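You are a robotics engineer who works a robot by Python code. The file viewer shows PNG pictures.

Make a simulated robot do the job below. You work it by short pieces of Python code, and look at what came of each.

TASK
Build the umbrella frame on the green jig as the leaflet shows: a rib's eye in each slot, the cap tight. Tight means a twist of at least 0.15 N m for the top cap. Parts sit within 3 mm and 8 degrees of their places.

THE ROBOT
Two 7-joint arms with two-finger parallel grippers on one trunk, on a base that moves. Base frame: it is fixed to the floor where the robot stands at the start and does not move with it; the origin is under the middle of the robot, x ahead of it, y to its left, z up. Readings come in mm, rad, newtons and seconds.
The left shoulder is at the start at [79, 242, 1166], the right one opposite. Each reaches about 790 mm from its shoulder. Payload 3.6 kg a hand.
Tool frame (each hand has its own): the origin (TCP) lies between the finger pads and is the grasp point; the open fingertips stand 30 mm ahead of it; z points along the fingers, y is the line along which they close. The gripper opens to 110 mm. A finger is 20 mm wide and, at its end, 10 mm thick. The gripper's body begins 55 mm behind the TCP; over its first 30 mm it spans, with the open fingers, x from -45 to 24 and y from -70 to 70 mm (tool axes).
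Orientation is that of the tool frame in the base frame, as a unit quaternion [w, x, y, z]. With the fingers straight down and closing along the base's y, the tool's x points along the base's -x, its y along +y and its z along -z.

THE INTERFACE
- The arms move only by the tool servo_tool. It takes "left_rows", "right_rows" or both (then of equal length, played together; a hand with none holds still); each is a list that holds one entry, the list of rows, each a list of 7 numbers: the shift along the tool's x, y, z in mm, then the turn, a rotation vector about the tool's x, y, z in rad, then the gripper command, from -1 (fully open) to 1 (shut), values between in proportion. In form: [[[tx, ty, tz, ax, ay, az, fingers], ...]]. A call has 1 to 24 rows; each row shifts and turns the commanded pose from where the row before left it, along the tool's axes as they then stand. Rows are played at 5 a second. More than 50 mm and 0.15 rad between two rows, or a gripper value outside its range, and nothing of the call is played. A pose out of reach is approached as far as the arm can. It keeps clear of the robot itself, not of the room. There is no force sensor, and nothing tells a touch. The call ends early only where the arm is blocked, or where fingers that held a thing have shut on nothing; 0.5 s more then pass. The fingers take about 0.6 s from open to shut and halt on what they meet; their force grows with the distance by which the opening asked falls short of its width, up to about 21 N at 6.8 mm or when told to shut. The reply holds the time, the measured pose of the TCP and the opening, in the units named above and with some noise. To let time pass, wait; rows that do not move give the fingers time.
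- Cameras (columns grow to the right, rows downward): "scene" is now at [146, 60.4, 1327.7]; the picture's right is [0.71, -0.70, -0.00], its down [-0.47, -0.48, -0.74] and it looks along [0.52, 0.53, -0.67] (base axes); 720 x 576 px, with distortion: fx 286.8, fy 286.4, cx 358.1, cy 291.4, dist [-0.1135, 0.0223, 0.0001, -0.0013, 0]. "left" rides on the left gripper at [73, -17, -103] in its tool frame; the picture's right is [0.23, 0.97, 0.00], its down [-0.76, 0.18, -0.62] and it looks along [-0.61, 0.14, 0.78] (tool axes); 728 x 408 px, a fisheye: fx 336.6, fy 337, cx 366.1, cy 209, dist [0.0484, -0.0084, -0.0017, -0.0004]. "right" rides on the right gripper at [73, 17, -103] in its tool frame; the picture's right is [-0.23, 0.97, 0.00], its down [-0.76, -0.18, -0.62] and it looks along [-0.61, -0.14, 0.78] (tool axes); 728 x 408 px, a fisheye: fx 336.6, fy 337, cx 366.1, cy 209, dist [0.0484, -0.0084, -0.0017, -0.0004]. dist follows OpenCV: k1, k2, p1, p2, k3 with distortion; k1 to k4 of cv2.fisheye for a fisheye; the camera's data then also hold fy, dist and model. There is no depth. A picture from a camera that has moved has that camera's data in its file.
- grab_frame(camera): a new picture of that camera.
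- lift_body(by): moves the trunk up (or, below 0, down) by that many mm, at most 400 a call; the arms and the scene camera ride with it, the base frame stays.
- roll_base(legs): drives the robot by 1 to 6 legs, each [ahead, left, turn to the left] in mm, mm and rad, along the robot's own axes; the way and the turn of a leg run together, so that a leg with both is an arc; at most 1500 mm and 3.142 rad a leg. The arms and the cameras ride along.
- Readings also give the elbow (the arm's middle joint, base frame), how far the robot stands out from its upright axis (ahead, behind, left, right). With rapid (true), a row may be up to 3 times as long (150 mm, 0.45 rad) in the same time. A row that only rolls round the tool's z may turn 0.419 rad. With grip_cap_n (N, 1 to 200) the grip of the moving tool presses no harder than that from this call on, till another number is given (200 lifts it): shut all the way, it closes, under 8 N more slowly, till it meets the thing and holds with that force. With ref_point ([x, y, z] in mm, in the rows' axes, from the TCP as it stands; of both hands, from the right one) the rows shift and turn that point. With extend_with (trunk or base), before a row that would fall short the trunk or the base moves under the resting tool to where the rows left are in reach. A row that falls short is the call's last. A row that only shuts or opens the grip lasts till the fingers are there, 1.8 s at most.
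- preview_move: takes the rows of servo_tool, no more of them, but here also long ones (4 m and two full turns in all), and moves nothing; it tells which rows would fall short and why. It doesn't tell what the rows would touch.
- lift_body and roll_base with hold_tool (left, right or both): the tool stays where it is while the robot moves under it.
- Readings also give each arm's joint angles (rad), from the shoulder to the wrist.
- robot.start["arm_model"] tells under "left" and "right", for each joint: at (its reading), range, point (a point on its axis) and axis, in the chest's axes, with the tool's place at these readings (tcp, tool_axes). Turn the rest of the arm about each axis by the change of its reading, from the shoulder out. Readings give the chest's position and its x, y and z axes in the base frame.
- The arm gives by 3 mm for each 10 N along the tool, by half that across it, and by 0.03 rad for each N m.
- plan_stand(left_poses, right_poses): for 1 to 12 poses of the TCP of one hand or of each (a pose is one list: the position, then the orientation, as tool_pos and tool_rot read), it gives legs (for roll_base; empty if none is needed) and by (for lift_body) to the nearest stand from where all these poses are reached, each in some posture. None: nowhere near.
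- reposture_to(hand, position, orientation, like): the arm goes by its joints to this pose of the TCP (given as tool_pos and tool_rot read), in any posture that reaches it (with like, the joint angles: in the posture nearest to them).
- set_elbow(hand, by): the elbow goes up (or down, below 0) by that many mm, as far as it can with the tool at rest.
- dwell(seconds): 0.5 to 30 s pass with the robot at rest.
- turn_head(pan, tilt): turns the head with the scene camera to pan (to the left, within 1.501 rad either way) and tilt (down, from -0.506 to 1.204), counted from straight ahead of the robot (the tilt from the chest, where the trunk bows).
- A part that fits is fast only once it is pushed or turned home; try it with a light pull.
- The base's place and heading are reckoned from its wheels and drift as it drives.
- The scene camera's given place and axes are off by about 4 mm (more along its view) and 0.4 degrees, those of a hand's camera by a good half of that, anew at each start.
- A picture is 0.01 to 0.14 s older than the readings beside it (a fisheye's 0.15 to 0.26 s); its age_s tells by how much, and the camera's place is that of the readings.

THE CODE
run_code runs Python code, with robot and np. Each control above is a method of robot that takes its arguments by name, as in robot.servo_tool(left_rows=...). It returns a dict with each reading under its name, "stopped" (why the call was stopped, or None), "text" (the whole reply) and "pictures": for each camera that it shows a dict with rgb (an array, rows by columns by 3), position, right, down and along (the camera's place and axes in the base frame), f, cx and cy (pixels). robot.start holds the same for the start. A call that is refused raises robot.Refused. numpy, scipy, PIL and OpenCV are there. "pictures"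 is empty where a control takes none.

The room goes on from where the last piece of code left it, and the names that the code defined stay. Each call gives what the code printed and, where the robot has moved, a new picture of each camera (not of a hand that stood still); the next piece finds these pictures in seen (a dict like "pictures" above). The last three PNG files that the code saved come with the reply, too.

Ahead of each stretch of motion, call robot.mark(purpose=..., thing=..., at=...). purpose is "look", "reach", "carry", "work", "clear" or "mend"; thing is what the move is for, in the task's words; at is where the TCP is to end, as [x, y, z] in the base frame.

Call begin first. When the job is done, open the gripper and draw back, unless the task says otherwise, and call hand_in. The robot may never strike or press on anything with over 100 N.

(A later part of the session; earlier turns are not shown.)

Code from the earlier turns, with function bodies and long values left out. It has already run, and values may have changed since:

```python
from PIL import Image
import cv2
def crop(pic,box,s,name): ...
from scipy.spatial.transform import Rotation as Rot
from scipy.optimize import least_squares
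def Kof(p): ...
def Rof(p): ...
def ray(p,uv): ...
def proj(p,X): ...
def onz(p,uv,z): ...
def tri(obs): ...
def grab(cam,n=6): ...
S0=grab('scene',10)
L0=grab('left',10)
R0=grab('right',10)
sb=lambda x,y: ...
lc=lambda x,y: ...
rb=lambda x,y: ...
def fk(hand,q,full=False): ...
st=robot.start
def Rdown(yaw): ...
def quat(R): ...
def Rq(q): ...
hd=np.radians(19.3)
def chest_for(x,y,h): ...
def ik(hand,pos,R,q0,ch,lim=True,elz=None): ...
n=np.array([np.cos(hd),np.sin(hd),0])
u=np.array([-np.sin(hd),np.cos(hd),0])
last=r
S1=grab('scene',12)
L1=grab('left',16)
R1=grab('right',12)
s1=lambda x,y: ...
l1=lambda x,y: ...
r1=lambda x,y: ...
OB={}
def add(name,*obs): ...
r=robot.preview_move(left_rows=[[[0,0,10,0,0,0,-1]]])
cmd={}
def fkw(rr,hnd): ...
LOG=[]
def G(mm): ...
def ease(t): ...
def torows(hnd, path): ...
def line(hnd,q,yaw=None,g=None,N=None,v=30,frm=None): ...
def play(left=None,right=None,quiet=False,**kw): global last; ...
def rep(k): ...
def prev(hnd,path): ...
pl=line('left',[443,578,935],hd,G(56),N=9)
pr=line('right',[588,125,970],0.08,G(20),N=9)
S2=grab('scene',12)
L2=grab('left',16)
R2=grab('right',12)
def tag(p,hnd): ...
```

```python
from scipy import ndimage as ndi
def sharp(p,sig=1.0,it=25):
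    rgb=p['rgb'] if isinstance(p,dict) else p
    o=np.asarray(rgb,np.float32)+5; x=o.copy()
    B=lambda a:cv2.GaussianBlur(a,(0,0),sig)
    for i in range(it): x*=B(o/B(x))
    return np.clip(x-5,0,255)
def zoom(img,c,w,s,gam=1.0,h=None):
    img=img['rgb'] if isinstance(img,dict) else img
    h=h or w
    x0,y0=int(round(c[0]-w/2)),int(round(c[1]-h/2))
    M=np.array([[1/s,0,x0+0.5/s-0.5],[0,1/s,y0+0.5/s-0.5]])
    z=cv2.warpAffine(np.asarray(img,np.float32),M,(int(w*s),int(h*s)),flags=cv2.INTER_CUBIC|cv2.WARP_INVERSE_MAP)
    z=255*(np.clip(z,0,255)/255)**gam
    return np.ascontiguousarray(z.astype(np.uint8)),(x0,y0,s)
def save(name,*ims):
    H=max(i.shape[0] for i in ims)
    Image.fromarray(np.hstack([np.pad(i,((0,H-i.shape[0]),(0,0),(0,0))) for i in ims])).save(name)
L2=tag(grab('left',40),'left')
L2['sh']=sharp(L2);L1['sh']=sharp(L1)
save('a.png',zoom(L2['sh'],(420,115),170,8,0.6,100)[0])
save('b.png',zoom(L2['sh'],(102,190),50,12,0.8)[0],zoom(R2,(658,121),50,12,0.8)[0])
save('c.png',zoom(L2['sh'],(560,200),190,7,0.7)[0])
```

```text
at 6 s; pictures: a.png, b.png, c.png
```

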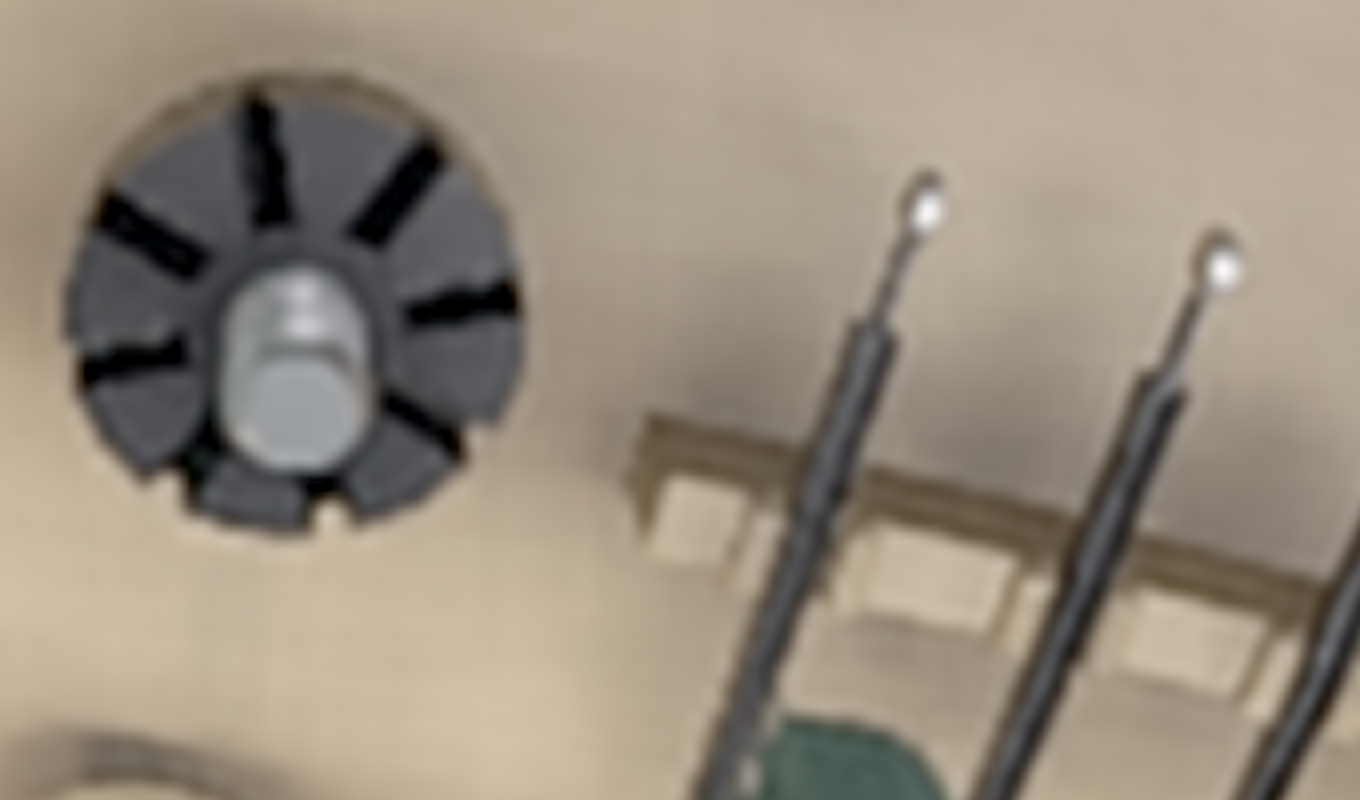

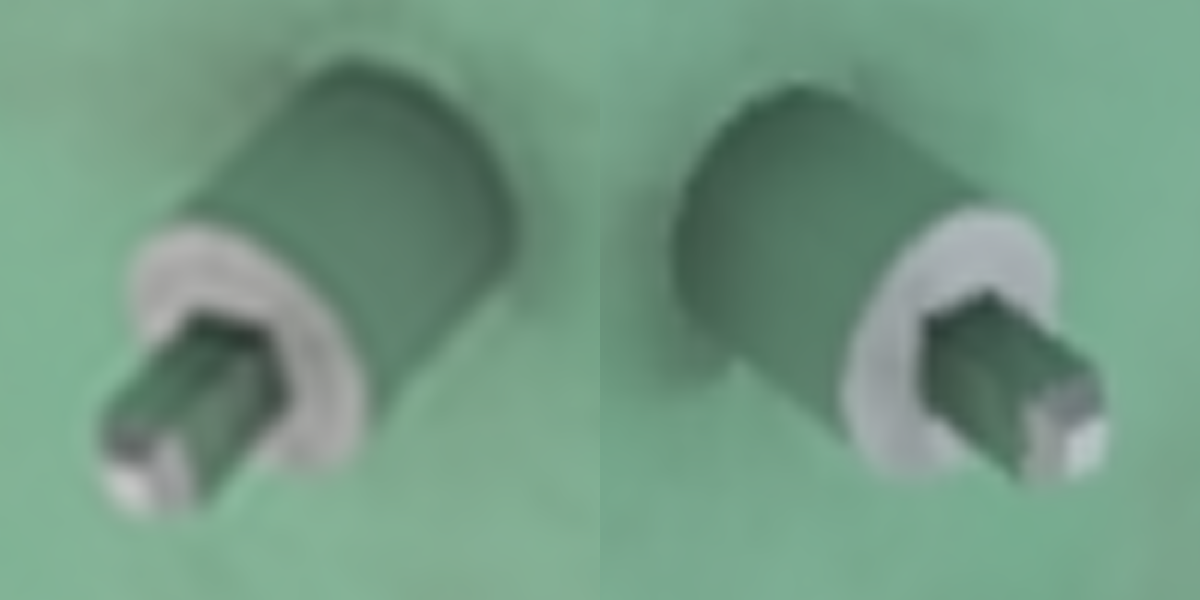

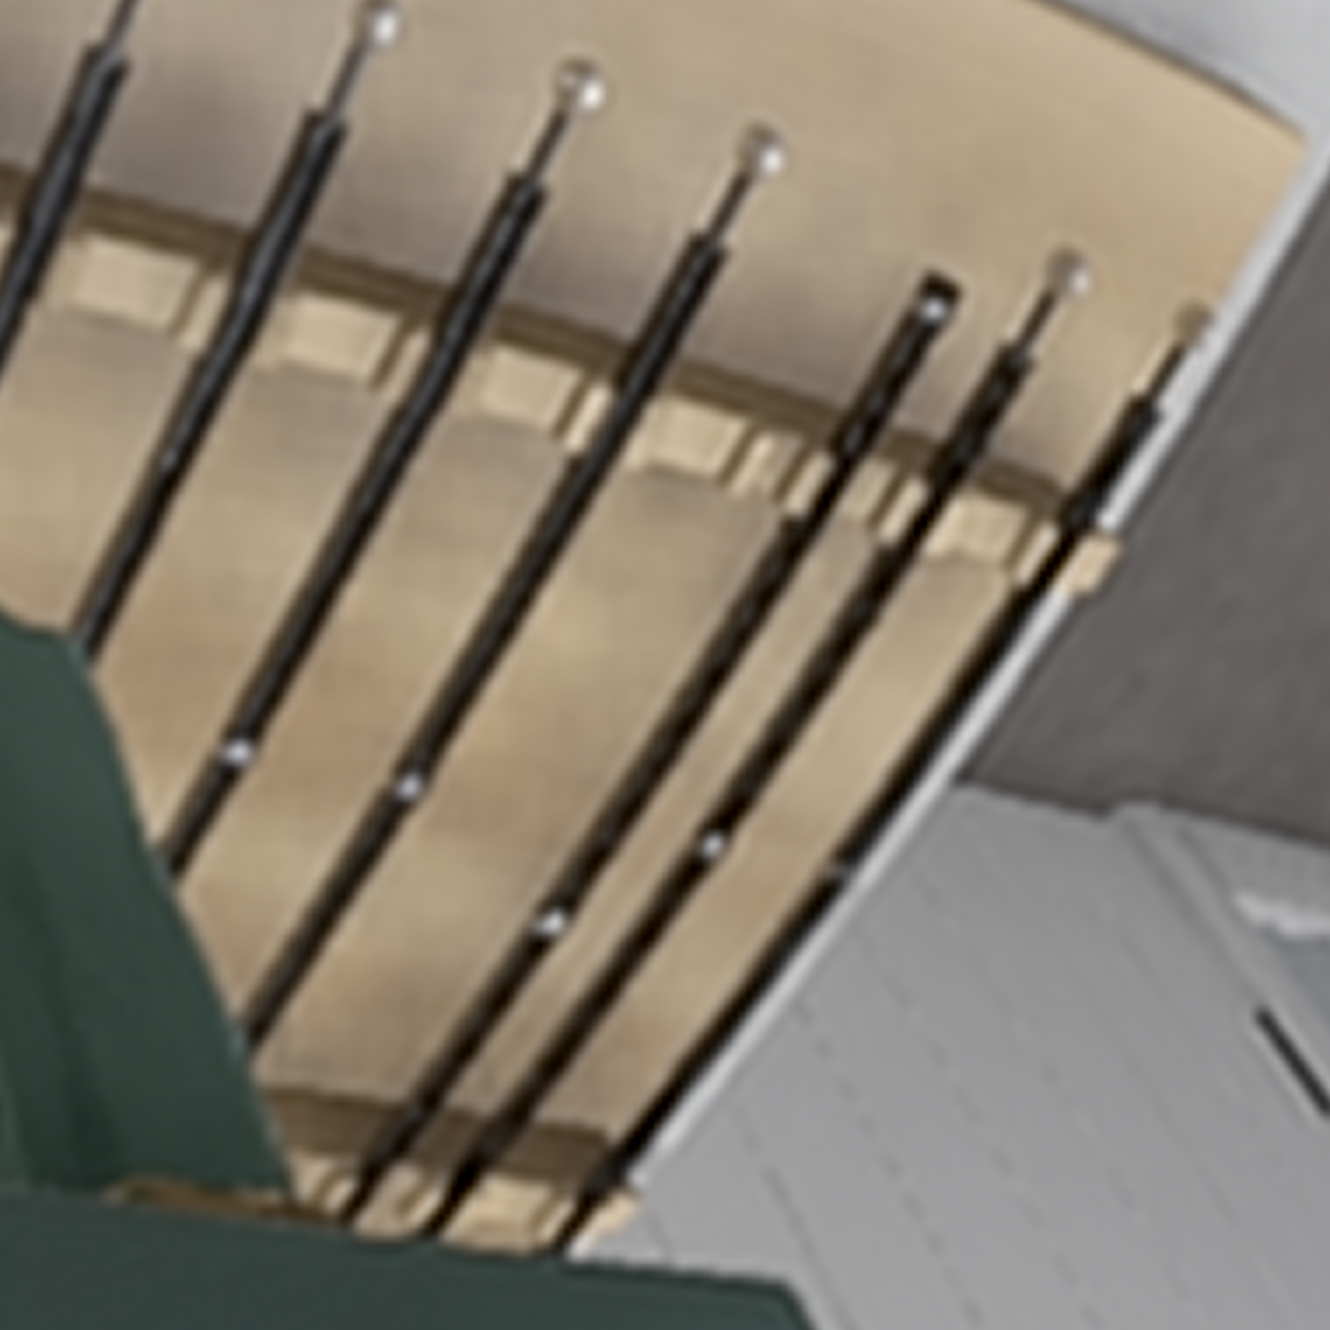

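```python
RR0={k:v for k,v in st.items() if k not in('pictures','arm_model')}
RR1={'left_tool_pos':[430.8,545.4,1089.2],'left_tool_rot':[0.0,-0.075,0.997,-0.001],'left_joint angles':[1.562,1.443,-0.93,2.337,2.861,-2.478,1.911],'right_tool_pos':[437.8,228.7,1122.2],'right_tool_rot':[-0.001,-0.074,0.997,0.0],'right_joint angles':[2.087,0.084,-1.346,2.002,-1.815,2.014,-1.836],'chest position':[221.0,163.2,1168.7],'chest axes':[[0.9756,0.1454,-0.1643],[-0.1474,0.9891,0.0001],[0.1625,0.0241,0.9864]],'left_finger_gap':109.7,'right_finger_gap':109.8}
IM={}
for nm,p,hnd,rr in (('S0',S0,'scene',RR0),('L0',L0,'left',RR0),('R0',R0,'right',RR0),('S1',S1,'scene',RR1),('L1',L1,'left',RR1),('R1',R1,'right',RR1)):
    p['hand']=hnd;p['rr']=rr;IM[nm]=p
IM.update(S2=S2,L2=L2,R2=R2)
def orth(R): a,s,b=np.linalg.svd(R); return a@b
def toolpose(rr,hnd):
    pf,Rf=fkw(rr,hnd); return (pf+np.array(rr[hnd+'_tool_pos']))/2, orth(Rf+Rq(rr[hnd+'_tool_rot']))
MN={}
for hnd,ks in (('left',['L0','L1','L2']),('right',['R0','R1','R2'])):
    ts=[];Rs=[]
    for k in ks:
        t,R=toolpose(IM[k]['rr'],hnd); ts.append(R.T@(IM[k]['position']-t));Rs.append(R.T@Rof(IM[k]))
    print(hnd,np.array(ts)); MN[hnd]=(np.array([73.,-17 if hnd=='left' else 17,-103]),orth(sum(Rs)))
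for k,p in IM.items(): p['name']=k
l2=lambda x,y:(250+x/4-.5,20+y/4-.5)
r2=lambda x,y:(450+x/4-.5,0+y/4-.5)
s2=lambda x,y:(350+x/6-.5,290+y/6-.5)
l1j=lambda x,y:(90+x/5-.5,30+y/5-.5)
za=lambda x,y:(335+x/8-.5,65+y/8-.5)
zc=lambda x,y:(465+x/7-.5,105+y/7-.5)
add('stud',(L2,za(297,413)));add('washer',(L2,l2(404,667)));add('eye1',(L2,za(924,205)));add('eye2',(L2,za(1217,263)))
add('eye3',(L2,zc(377,21)));add('eye4',(L2,zc(581,88)));add('eye5',(L2,zc(762,153)));add('eye7',(L2,zc(1067,274)));add('eye8',(L2,zc(1195,328)));add('tip6',(L2,zc(933,300)))
add('riv1',(L2,l2(647,715)));add('riv4',(L2,zc(236,751)));add('riv5',(L2,zc(408,786)))
add('spig',(L2,(77+138/12-.5,165+474/12-.5)),(R2,(633+475/12-.5,96+438/12-.5)),(S2,s2(578,388)),(R1,(470+437/16-.5,155+548/16-.5)),(S0,sb(961,298)))
add('ped',(L2,(77+247/12-.5,165+352/12-.5)),(R2,(633+350/12-.5,96+344/12-.5)),(S2,s2(567,413)),(R1,(470+385/16-.5,155+446/16-.5)),(S0,sb(957,318)))
# post tops (centre between the fork's tips); index k: direction -3+45k deg
add('pt4',(S2,s2(263,567)),(R1,r1(564,406)),(L1,l1j(636,260)),(L2,(92.5,78.5)),(S0,sb(770,385)),(L0,lc(391,314)),(R0,rb(345,410)))
add('pt5',(S2,s2(592,752)),(R1,r1(238,528)),(L1,l1j(233,302)),(R2,r2(714,70)),(S0,sb(979,457)),(L0,lc(150,332)))
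add('pt6',(S2,s2(925,674)),(R1,r1(90,793)),(L1,l1j(95,597)),(R2,r2(444,579)))
add('pt3',(S2,s2(179,291)),(R1,r1(802,543)),(L1,l1j(1006,570)),(L2,(195.5,190)))
add('pt0',(S2,s2(848,186)),(R2,r2(738,1006)))
add('pt1',(S2,s2(581,70)),(R2,r2(1020,865)))
add('pt7',(S2,s2(1001,422)),(R1,r1(187,993)))
PAR={};PRI={}
def setp(k,v,s=None):
    PAR[k]=np.atleast_1d(np.array(v,float))
    if s is not None: PRI[k]=(PAR[k].copy(),np.broadcast_to(np.array(s,float),PAR[k].shape).copy())
setp('m_left',np.zeros(6),[2,2,2,.004,.004,.004]);setp('m_right',np.zeros(6),[2,2,2,.004,.004,.004]);setp('m_scene',np.zeros(6),[5,5,7,.007,.007,.007])
setp('base0',np.zeros(3),[5,5,.01])
def reg(k,p):
    IM[k]=p;p['name']=k
    if p['hand']=='scene':
        p['T']=(np.array(p['position']),Rof(p)); setp('d_'+k,np.zeros(6),[.5]*3+[.001]*3)
    else:
        p['T']=toolpose(p['rr'],p['hand']); setp('d_'+k,np.zeros(6),[.35]*3+[.0009]*3)
for k,p in list(IM.items()): reg(k,p)
def rv(v): return cv2.Rodrigues(np.array(v,float))[0]
def toolof(p,P=None):
    P=P or PAR; t,R=p['T'];d=P['d_'+p['name']]; t=t+d[:3];R=rv(d[3:])@R
    if p['name'] in('S0','L0','R0'):
        b=P['base0'];Rz=rv([0,0,b[2]]);t=Rz@t+[b[0],b[1],0];R=Rz@R
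    return t,R
def cam(p,P=None):
    P=P or PAR; t,R=toolof(p,P); m=P['m_'+p['hand']]
    if p['hand']=='scene': return t+R@m[:3],R@rv(m[3:])
    t0,R0_=MN[p['hand']]; return t+R@(t0+m[:3]),R@rv(m[3:])@R0_
def pj(p,X,cm=None):
    t,R=cm or cam(p); c=(np.array(X,float).reshape(-1,3)-t)@R; k=p['dist']
    if p['model']=='fisheye':
        r=np.maximum(np.hypot(c[:,0],c[:,1]),1e-9); th=np.arctan2(r,c[:,2]);t2=th*th
        s=th*(1+t2*(k[0]+t2*(k[1]+t2*(k[2]+t2*k[3]))))/r; x=s*c[:,0];y=s*c[:,1]
    else:
        a=c[:,0]/c[:,2];b=c[:,1]/c[:,2];q=a*a+b*b;s=1+k[0]*q+k[1]*q*q
        x=a*s+2*k[2]*a*b+k[3]*(q+2*a*a);y=b*s+k[2]*(q+2*b*b)+2*k[3]*a*b
    return np.c_[p['f']*x+p['cx'],p['fy']*y+p['cy']]
def cal(p):
    t,R=cam(p);q=dict(p);q.update(position=t,right=R[:,0],down=R[:,1],along=R[:,2]);return q
def solve(keys,resf,fs=1.5,loss='soft_l1',nfev=40):
    keys=list(keys);ix=np.cumsum([0]+[len(PAR[k]) for k in keys])
    def un(x):
        P=dict(PAR)
        for i,k in enumerate(keys):P[k]=x[ix[i]:ix[i+1]]
        return P
    def f(x):
        P=un(x);r=resf(P)
        r=np.sign(r)*fs*np.sqrt(np.log1p((r/fs)**2)) if loss=='cauchy' else np.sign(r)*fs*np.sqrt(2*(np.sqrt(1+(r/fs)**2)-1))
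        return np.concatenate([r]+[(P[k]-PRI[k][0])/PRI[k][1] for k in keys if k in PRI])
    def jac(x):
        f0=f(x);Jm=np.zeros((len(f0),len(x)))
        for i in range(len(x)):
            y=x.copy();y[i]+=1e-5;Jm[:,i]=(f(y)-f0)/1e-5
        return Jm
    s=least_squares(f,np.concatenate([PAR[k] for k in keys]),jac=jac,x_scale='jac',max_nfev=nfev,ftol=1e-5)
    PAR.update(un(s.x)); sd=np.sqrt(np.diag(np.linalg.pinv(s.jac.T@s.jac)))
    return {k:sd[ix[i]:ix[i+1]] for i,k in enumerate(keys)}
for k,v in OB.items(): setp('X'+k,tri(v)[0])
def respts(P):
    cm={k:cam(p,P) for k,p in IM.items()}
    return np.concatenate([(pj(p,P['X'+k],cm[p['name']])[0]-uv)/0.4 for k,v in OB.items() for p,uv in v])
sd=solve(list(PAR),respts)
print('rms px',np.sqrt(np.mean(respts(PAR)**2))*.4)
for k in PAR:
    if k[0]=='X': print(k,PAR[k],'n,u',round(PAR[k]@n,1),round(PAR[k]@u,1),sd[k])
    elif k[0] in 'm': print(k,PAR[k]*[1,1,1,1e3,1e3,1e3],sd[k]*[1,1,1,1e3,1e3,1e3])
print(PAR['base0'])
```

```text
left [[  71.75  -16.97 -103.1 ]
 [  71.43  -18.26 -101.29]
 [  72.23  -18.21 -102.51]]
right [[  71.61   16.92 -102.12]
 [  74.2    16.9  -100.35]
 [  73.09   16.57 -102.15]]
rms px 0.2330143214869259
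m_left [ 2.05  0.63 -2.89 -1.03  2.31  0.34] [1.4  1.47 1.48 2.27 2.31 2.47]
m_right [-0.61 -0.74  2.64 -4.35 -3.82 -3.82] [1.44 1.51 1.47 2.31 2.19 2.38]
m_scene [ -0.39   2.37   0.23  -2.02  -2.89 -10.25] [2.13 2.4  1.79 3.52 3.09 2.79]
Xstud [441.  581.  860.3] n,u 608.2 402.6 [1.48 1.58 1.92]
Xwasher [506.43 604.86 832.9 ] n,u 677.9 403.5 [1.62 1.66 1.97]
Xcapc [571.87 628.66 826.4 ] n,u 747.5 404.3 [1.8  1.88 2.24]
Xbc1 [410.09 537.2  810.79] n,u 564.6 371.5 [1.49 1.6  2.1 ]
Xbc2 [622.69 614.1  816.88] n,u 790.7 373.8 [1.95 1.92 2.31]
Xbc3 [312.42 800.8  811.6 ] n,u 559.5 652.5 [1.81 3.86 4.53]
Xeye1 [406.83 619.56 834.17] n,u 588.7 450.3 [1.51 1.71 2.11]
Xeye2 [395.89 643.12 834.26] n,u 586.2 476.1 [1.52 1.81 2.19]
Xeye3 [387.21 666.49 834.84] n,u 585.7 501.1 [1.54 1.91 2.23]
Xeye4 [378.43 689.74 835.35] n,u 585.1 525.9 [1.56 2.04 2.3 ]
Xeye5 [369.88 713.86 834.76] n,u 585.0 551.5 [1.59 2.14 2.31]
Xeye7 [352.48 762.23 833.49] n,u 584.6 602.9 [1.66 2.43 2.51]
Xeye8 [343.85 785.78 833.37] n,u 584.2 628.0 [1.69 2.54 2.52]
Xtip6 [366.77 748.24 834.1 ] n,u 593.5 585.0 [1.63 2.4  2.55]
Xriv1 [489.13 648.88 835.99] n,u 676.1 450.7 [1.66 1.79 2.1 ]
Xriv2 [478.51 672.4  835.77] n,u 673.9 476.5 [1.67 1.96 2.28]
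Xriv4 [460.72 718.68 836.51] n,u 672.4 526.0 [1.71 2.16 2.33]
Xriv5 [452.58 743.79 835.06] n,u 673.0 552.4 [1.73 2.32 2.39]
Xtip1 [579.66 683.09 834.58] n,u 772.9 453.1 [1.94 2.09 2.37]
Xspig [640.1  402.47 847.47] n,u 737.1 168.3 [1.57 1.57 1.66]
Xped [640.14 402.61 831.62] n,u 737.2 168.4 [1.58 1.58 1.68]
Xpt4 [502.79 408.49 862.99] n,u 609.5 219.4 [1.42 1.45 1.64]
Xpt5 [539.1  309.53 863.5 ] n,u 611.1 114.0 [1.43 1.45 1.65]
Xpt6 [634.86 264.78 863.71] n,u 686.7 40.1 [1.66 1.53 1.81]
Xpt3 [547.29 503.96 864.34] n,u 683.1 294.8 [1.54 1.52 1.71]
Xpt0 [777.89 396.73 863.55] n,u 865.3 117.3 [2.51 2.25 2.22]
Xpt1 [741.16 496.44 865.63] n,u 863.6 223.6 [2.2  2.45 2.12]
Xpt7 [741.94 302.45 853.7 ] n,u 800.2 40.2 [17.68  3.42 17.79]
[-0.97 -5.15  0.01]
at 6 s; pictures: none, as the robot has not moved
```

```python
def draw(z,info,uv,col=(255,0,0),closed=False,dots=False):
    x0,y0,s=info;q=((np.array(uv).reshape(-1,2)-[x0,y0]+.5)*s-.5)
    if dots:
        for a in q: cv2.circle(z,(int(round(a[0]*16)),int(round(a[1]*16))),32,col,-1,cv2.LINE_AA,4)
    else: cv2.polylines(z,[np.round(q*16).astype(np.int32)],closed,col,1,cv2.LINE_AA,4)
def camt(hnd,P=None):
    P=P or PAR;m=P['m_'+hnd];t0,R0_=MN[hnd];return t0+m[:3],rv(m[3:])@R0_
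def fingview(p,gap,w=70,s=8,gam=0.6):
    out=[]
    for sg in (-1,1):
        y=sg*gap/2; pts=np.array([[10,y,0],[10,y,30],[-10,y,30],[-10,y,0]]);c=camt(p['hand'])
        z,i=zoom(p.get('sh',p['rgb']),pj(p,[0,y+sg*3,20],c)[0],w,s,gam); draw(z,i,pj(p,pts,c));draw(z,i,pj(p,[[10,y,30],[10,y+sg*10,30],[10,y+sg*10,0]],c));out.append(z);print(i)
    return out
save('a.png',*fingview(L1,109.8));save('b.png',*fingview(L2,56));save('c.png',zoom(L2['sh'],(360,290),520,3,0.5,160)[0])
```

```text
(198, 108, 8)
(447, 157, 8)
(258, 119, 8)
(395, 146, 8)
at 6 s; pictures: a.png, b.png, c.png
```

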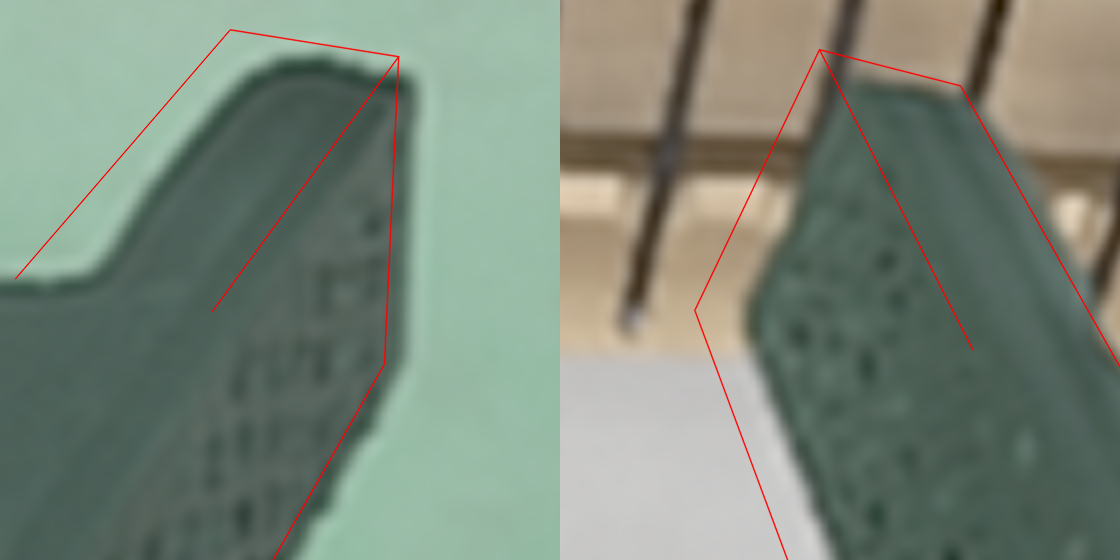

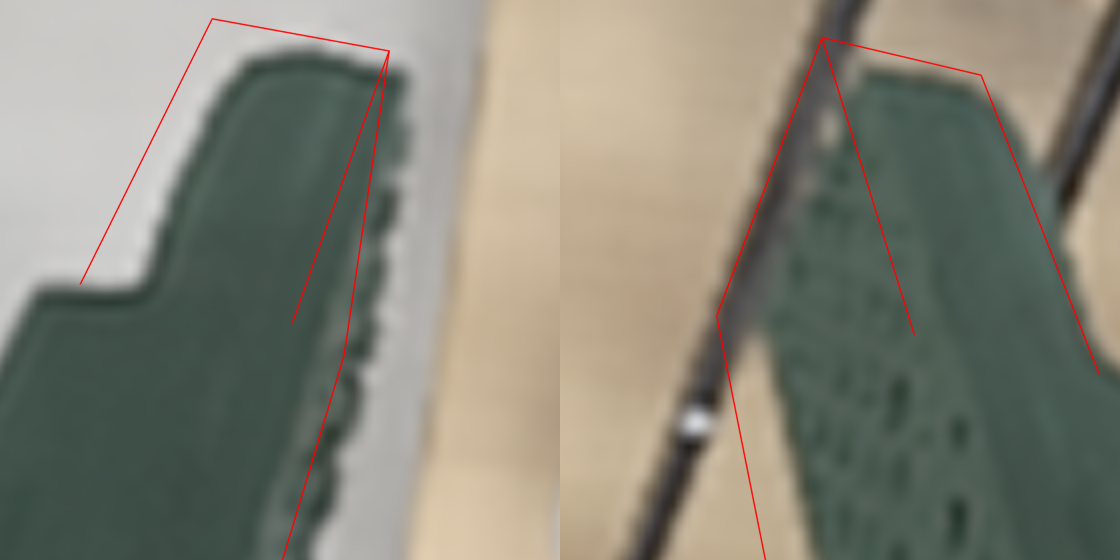

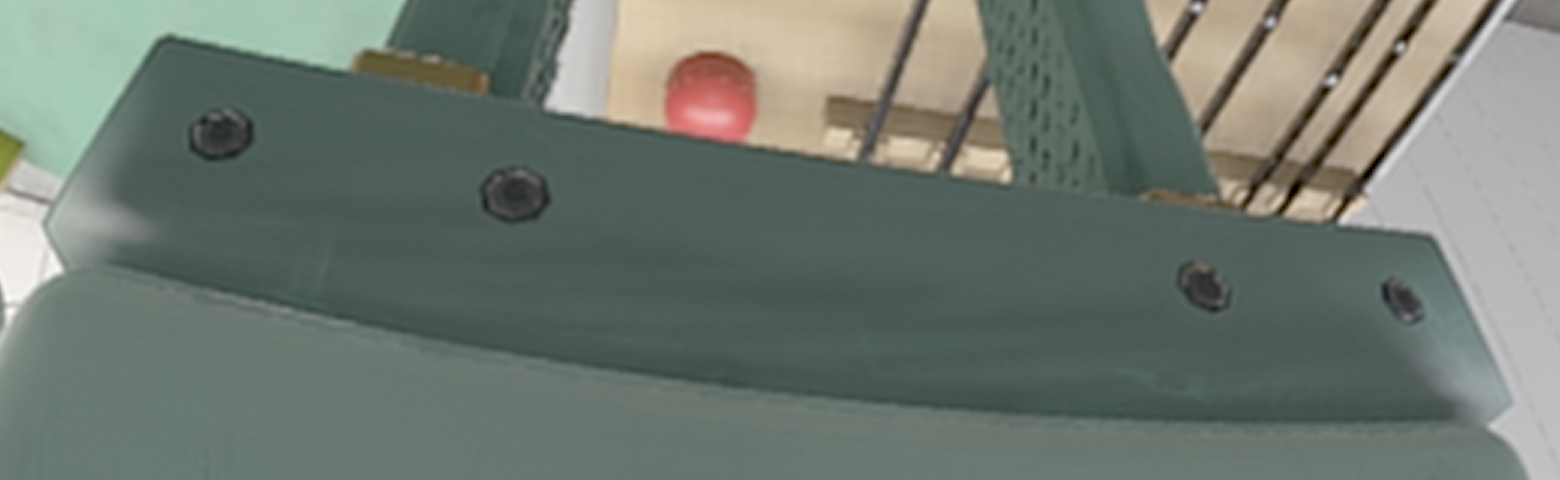

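```python
Z=lambda i,x,y:(i[0]+x/i[2]-.5,i[1]+y/i[2]-.5)
setp('fing',[9.7,0.4,30],[.5,.5,.5]);setp('scr',[22,35,60,-65]);setp('bod',[22,70,-55],[2,1,1])
TO=[]
def fo(p,uv,sx,sy,gap,s=.7): TO.append((p,np.array(uv),lambda P,sx=sx,sy=sy,gap=gap:[sx*P['fing'][0],sy*(gap/2+P['fing'][1]),P['fing'][2]],s))
fo(L1,Z((198,108,8),418,75),1,-1,109.8);fo(L1,Z((198,108,8),406,362),-1,-1,109.8)
fo(L1,Z((447,157,8),838-560,80),1,1,109.8);fo(L1,Z((447,157,8),742-560,316),-1,1,109.8)
fo(L2,Z((258,119,8),408,68),1,-1,56);fo(L2,Z((395,146,8),862-560,68),1,1,56);fo(L2,Z((395,146,8),760-560,325),-1,1,56,1.2)
zs=(100,210,3)
for uv,sy,j in (((221,133),-1,2),((516,193),-1,1),((1204,286),1,1),((1403,301),1,2)):
    TO.append((L2,np.array(Z(zs,*uv)),lambda P,sy=sy,j=j:[P['scr'][0],sy*P['scr'][j],P['scr'][3]],.4))
for uv,sy in (((163,32),-1),((1436,235),1)):
    TO.append((L2,np.array(Z(zs,*uv)),lambda P,sy=sy:[P['bod'][0],sy*P['bod'][1],P['bod'][2]],.6))
for uv,sy,j in (((153.5,317.5),-1,2),((221.3,314),-1,1),(r2(64,1134),1,1),(r2(482,1047),1,2)):
    TO.append((R2,np.array(uv),lambda P,sy=sy,j=j:[P['scr'][0],sy*P['scr'][j],P['scr'][3]],.7))
fo(R1,r1(419,461),1,1,109.8);fo(R1,r1(426,614),-1,1,109.8);fo(R1,(244.5,165.5),1,-1,109.8,1);fo(R1,(259,196),-1,-1,109.8,1)
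def restool(P): return np.concatenate([(pj(p,f(P),camt(p['hand'],P))[0]-uv)/s for p,uv,f,s in TO])
setp('jig',[640,402.5,np.radians(-2.5),137.7,863.5])
def reslev(P):
    j=P['jig'];r=[]
    for k in (0,1,3,4,5,6,7):
        a=j[2]+k*np.pi/4; r+=list((P['Xpt%d'%k]-[j[0]+j[3]*np.cos(a),j[1]+j[3]*np.sin(a),j[4]])/.1)
    r+=list((P['Xspig'][:2]-j[:2])/.05)+list((P['Xped'][:2]-j[:2])/.05)
    r+=[(P['Xeye%d'%k][2]-P['Xeye1'][2])/.1 for k in (2,3,4,5,7,8)]+[(P['Xbc%d'%k][2]-P['Xbc1'][2])/.5 for k in (2,3)]
    return np.array(r)
resall=lambda P:np.concatenate([respts(P),restool(P),reslev(P)])
sd=solve(list(PAR),resall)
def show():
  print('rms px',np.sqrt(np.mean(respts(PAR)**2))*.4,restool(PAR).round(1))
  for k in PAR:
    if k[0]=='X': print(k,PAR[k],'n,u',round(PAR[k]@n,1),round(PAR[k]@u,1),sd.get(k))
    elif k[:2] in ('m_','d_'): print(k,PAR[k]*[1,1,1,1e3,1e3,1e3],sd.get(k,np.zeros(6))*[1,1,1,1e3,1e3,1e3])
    else: print(k,PAR[k],sd.get(k))
show();print(np.degrees(PAR['jig'][2]))
```

```text
rms px 0.29905075143242854 [  1.1   0.6   0.6   0.6   2.4  -0.8  -1.5   0.1  -0.1   0.8   0.8  -0.4   0.6  -0.2  -0.2   0.3   0.2   0.4   0.3  -0.2  -0.4  -0.9 -22.2  -1.7
  -1.    1.7  -0.   -0.2   0.   -0.2   0.2   0.3   0.3   0.2  -0.2   0.7  -0.4  -1.1  -0.3  -0.4   0.6   0.1]
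m_left [ 3.71 -1.98 -5.19 -1.61  1.79 -0.73] [0.47 0.26 0.71 1.14 1.76 1.24]
m_right [ 1.52  1.58 -0.62  0.81 -4.79 -1.79] [0.45 0.22 0.7  0.98 1.53 1.12]
m_scene [ -0.74   0.93  -0.81  -3.77  -2.54 -10.56] [1.75 2.08 1.27 3.19 2.64 2.01]
base0 [ 0.12 -3.55  0.  ] [1.77 2.41 0.  ]
d_S0 [-0.13 -0.04 -0.12 -0.24  0.36  0.15] [0.48 0.47 0.48 0.91 0.89 0.92]
d_L0 [-0.14 -0.   -0.08 -0.11  0.27  0.12] [0.34 0.33 0.34 0.88 0.87 0.89]
d_R0 [ 0.21  0.01  0.18  0.44 -0.6  -0.5 ] [0.34 0.34 0.34 0.84 0.88 0.86]
d_S1 [-0.07  0.08  0.09  0.29 -0.02  0.35] [0.46 0.46 0.48 0.87 0.88 0.91]
d_L1 [ 0.24  0.35 -0.41  0.18 -0.36  0.05] [0.29 0.29 0.3  0.78 0.83 0.72]
d_R1 [-0.06  0.1  -0.04 -0.09  0.19  0.99] [0.31 0.29 0.32 0.77 0.83 0.78]
d_S2 [ 0.18 -0.02  0.02 -0.14 -0.34 -0.31] [0.46 0.46 0.48 0.89 0.88 0.92]
d_L2 [-0.08 -0.15  0.55 -0.17  0.24 -0.08] [0.28 0.28 0.28 0.82 0.84 0.73]
d_R2 [-0.16 -0.31 -0.2  -0.39 -0.01 -0.28] [0.31 0.32 0.31 0.82 0.86 0.81]
Xstud [439.46 577.96 864.81] n,u 605.8 400.2 [0.63 0.52 1.36]
Xwasher [504.62 601.9  837.03] n,u 675.2 401.3 [0.84 0.65 1.44]
Xcapc [569.89 625.77 830.2 ] n,u 744.7 402.2 [1.11 1.03 1.79]
Xbc1 [408.61 534.18 816.92] n,u 562.2 369.1 [0.64 0.61 1.44]
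Xbc2 [622.65 612.89 817.17] n,u 790.2 372.6 [1.17 0.96 1.49]
Xbc3 [311.68 795.73 816.9 ] n,u 557.2 648.0 [0.84 1.39 1.52]
Xeye1 [405.68 616.45 838.15] n,u 586.6 447.7 [0.57 0.58 1.25]
Xeye2 [394.81 639.9  838.15] n,u 584.1 473.4 [0.57 0.65 1.25]
Xeye3 [386.18 663.47 838.15] n,u 583.8 498.5 [0.58 0.73 1.25]
Xeye4 [377.43 686.96 838.15] n,u 583.3 523.6 [0.59 0.81 1.25]
Xeye5 [368.87 710.59 838.15] n,u 583.0 548.7 [0.61 0.9  1.25]
Xeye7 [351.53 757.65 838.15] n,u 582.2 598.9 [0.67 1.08 1.25]
Xeye8 [342.96 780.91 838.15] n,u 581.8 623.7 [0.69 1.17 1.25]
Xtip6 [365.71 744.72 837.67] n,u 591.3 582.0 [0.65 1.78 2.11]
Xriv1 [487.54 645.76 839.8 ] n,u 673.6 448.3 [0.86 0.9  1.62]
Xriv2 [477.05 669.35 839.25] n,u 671.5 474.1 [0.86 1.2  1.86]
Xriv4 [459.46 715.72 839.62] n,u 670.2 523.6 [0.84 1.48 1.9 ]
Xriv5 [451.4  740.96 837.92] n,u 670.9 550.1 [0.83 1.71 1.98]
Xtip1 [577.87 680.18 837.86] n,u 770.2 451.0 [1.26 1.35 1.94]
Xspig [637.65 401.16 851.33] n,u 734.4 167.9 [0.65 0.4  1.  ]
Xped [637.65 401.17 835.63] n,u 734.4 167.9 [0.65 0.4  1.02]
Xpt4 [500.91 406.95 868.09] n,u 607.3 218.5 [0.55 0.38 0.94]
Xpt5 [536.92 308.61 868.13] n,u 608.7 113.8 [0.57 0.36 0.94]
Xpt6 [631.89 264.46 868.15] n,u 683.8 40.7 [0.67 0.4  0.94]
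Xpt3 [545.11 501.9  868.16] n,u 680.4 293.5 [0.6  0.44 0.94]
Xpt0 [774.34 395.37 868.1 ] n,u 861.5 117.2 [0.82 0.52 0.94]
Xpt1 [738.4  493.76 868.15] n,u 860.1 222.0 [0.79 0.55 0.94]
Xpt7 [730.2  300.4  868.11] n,u 788.5 42.2 [0.78 0.46 0.94]
fing [ 9.49  1.45 29.72] [0.14 0.26 0.46]
scr [ 23.26  25.66  46.82 -65.45] [0.51 0.25 0.45 0.67]
bod [ 17.55  62.98 -52.42] [0.65 0.79 0.69]
jig [637.65 401.16  -0.04 136.82 868.13] [0.65 0.4  0.   0.23 0.94]
-2.423145523700547
at 6 s; pictures: none, as the robot has not moved
```

```python
TO=[t for i,t in enumerate(TO) if i not in (11,12)];PAR.pop('bod');PRI.pop('bod')
sd=solve(list(PAR),resall);print(PAR['m_left'],PAR['Xstud'],PAR['jig'])
def ortho(p,c,z,w,s,ang=0,gam=.6,h=None,key='sh'):
    # top view: picture's up = direction ang, left = ang+90deg
    h=h or w;img=p.get(key,p['rgb']);W,H=int(w*s),int(h*s)
    a=np.array([np.cos(ang),np.sin(ang)]);b=np.array([-a[1],a[0]])
    jj,ii=np.meshgrid(np.arange(W),np.arange(H))
    XY=np.array(c[:2])+((H/2-ii)/s)[...,None]*a+((W/2-jj)/s)[...,None]*b
    uv=pj(p,np.c_[XY.reshape(-1,2),np.full(W*H,z)]).reshape(H,W,2).astype(np.float32)
    o=cv2.remap(np.asarray(img,np.float32),uv[...,0],uv[...,1],cv2.INTER_CUBIC)
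    return np.ascontiguousarray((255*(np.clip(o,0,255)/255)**gam).astype(np.uint8))
def circ(c,r,z,N=64):
    a=np.linspace(0,2*np.pi,N,endpoint=False);return np.c_[c[0]+r*np.cos(a),c[1]+r*np.sin(a),np.full(N,z)]
def hubdraw(p,c,zt,a0,w,s,rad=18,zs=None):
    z,i=zoom(p.get('sh',p['rgb']),pj(p,[c[0],c[1],zt-3])[0],w,s,.55)
    draw(z,i,pj(p,circ(c,rad,zt)),closed=True);draw(z,i,pj(p,circ(c,5,zt)),closed=True)
    draw(z,i,pj(p,circ(c,4,zs or zt+20)),(255,255,0),True)
    for k in range(8):
        a=a0+k*np.pi/4;draw(z,i,pj(p,[[c[0]+r*np.cos(a),c[1]+r*np.sin(a),zt] for r in (8,18)]),(0,255,255))
    return z,i
c=PAR['Xstud'];out=[]
for p,w,s in ((L2,75,8),(L1,50,12),(R1,42,14),(S1,30,20)):
    z,i=hubdraw(p,c,845,hd+np.pi/8,w,s)
    draw(z,i,pj(p,circ(c,9,817)),(0,255,0),True);draw(z,i,pj(p,circ(c,18,835)),(255,0,255),dots=True);out.append(z)
save('a.png',*out[:2]);save('b.png',*out[2:])
save('c.png',*[ortho(p,c,845,50,9,hd,.5) for p in (L2,L1,R1)])
```

```text
[ 2.18 -1.36 -2.37 -0.    0.   -0.  ] [440.72 578.76 861.5 ] [639.36 401.6   -0.04 137.11 864.87]
at 6 s; pictures: a.png, b.png, c.png
```

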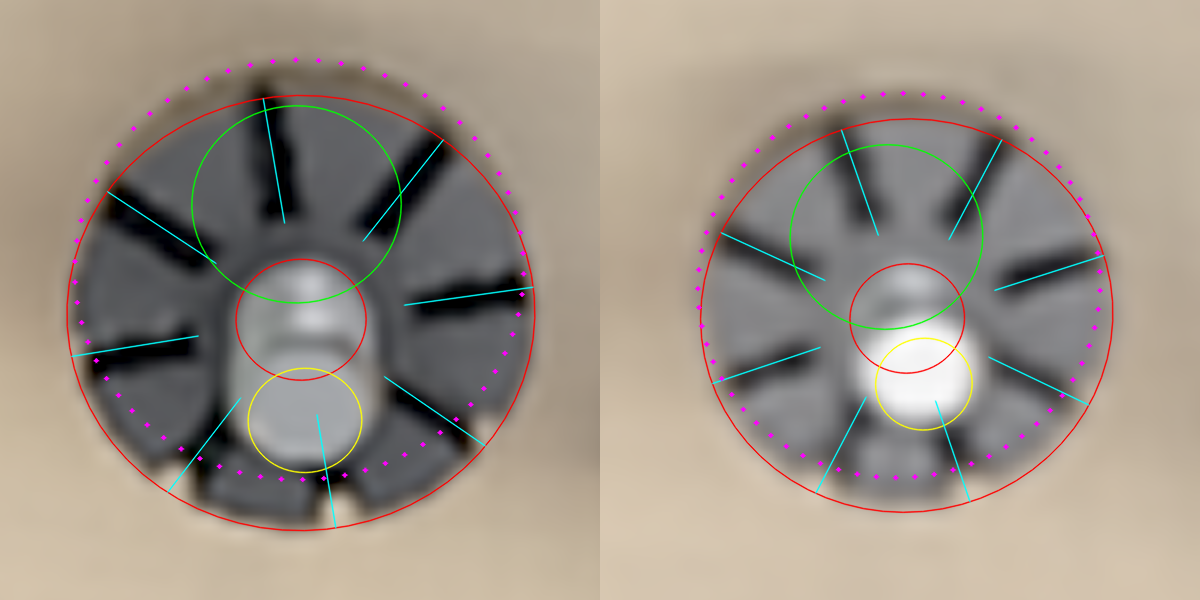

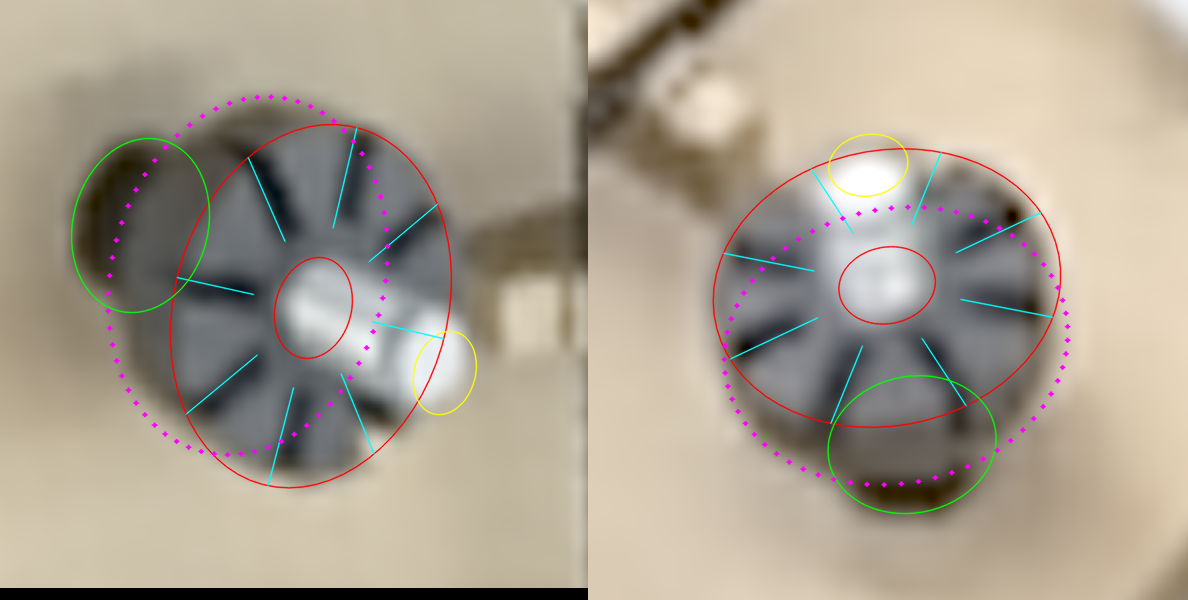

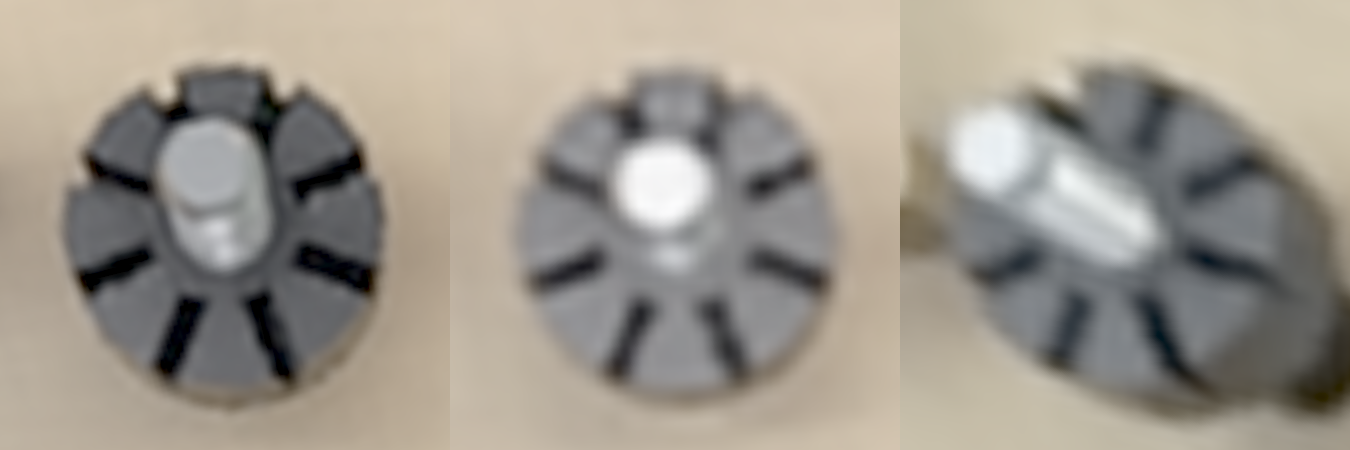

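```python
TA=np.radians(20.2)
c=PAR['Xstud'];yw=TA-np.pi/4
robot.mark(purpose='reach',thing='slotted hub on the parts board',at=[float(c[0]),float(c[1]),859])
off=np.array([0.8,0,0.8])
p0=cmd['left']['p'];y0=cmd['left']['yaw'];tg=np.array([c[0],c[1],859])-off
path=[]
N=12
for i in range(1,N+1):
    a=ease(min(1,i/9));b=ease(i/N)**1.5
    path.append((np.r_[p0[:2]+(tg[:2]-p0[:2])*a,p0[2]+(tg[2]-p0[2])*b],y0+(yw-y0)*a,G(48)))
print([(round(q[0][2]),round(np.degrees(q[1]))) for q in path])
play(path)
def shot(name,hnd='left',N=16):
    p=tag(grab(hnd,N),hnd); reg(name,p)
    if hnd=='left': p['sh']=sharp(p)
    return p
L3=shot('L3')
z,i=hubdraw(L3,c,843,TA+np.pi/8,130,7,17.5,861.5);save('a.png',z)
save('b.png',zoom(L3['sh'],(364,150),728,2,.7,300)[0])
```

```text
[(935, 18), (933, 14), (930, 8), (925, 1), (917, -6), (908, -13), (897, -19), (886, -23), (875, -25), (867, -25), (860, -25), (858, -25)]
left cmd [439.92 578.76 858.2 ] yaw -24.8 meas-cmd [0.48 0.54 0.5 ] fk-cmd [0.44 0.61 0.62] rot mrad [ 0.43  1.95 -0.38] [3.14 1.94 1.13] gap 47.4 q [0.955, 1.494, -1.199, 2.236, 1.717, -1.538, 0.646] elb [199.7, 715.3, 1134.0] chest [221.1, 163.3, 1168.6] t 8.4
at 8 s; pictures: scene, left, a.png, b.png
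```

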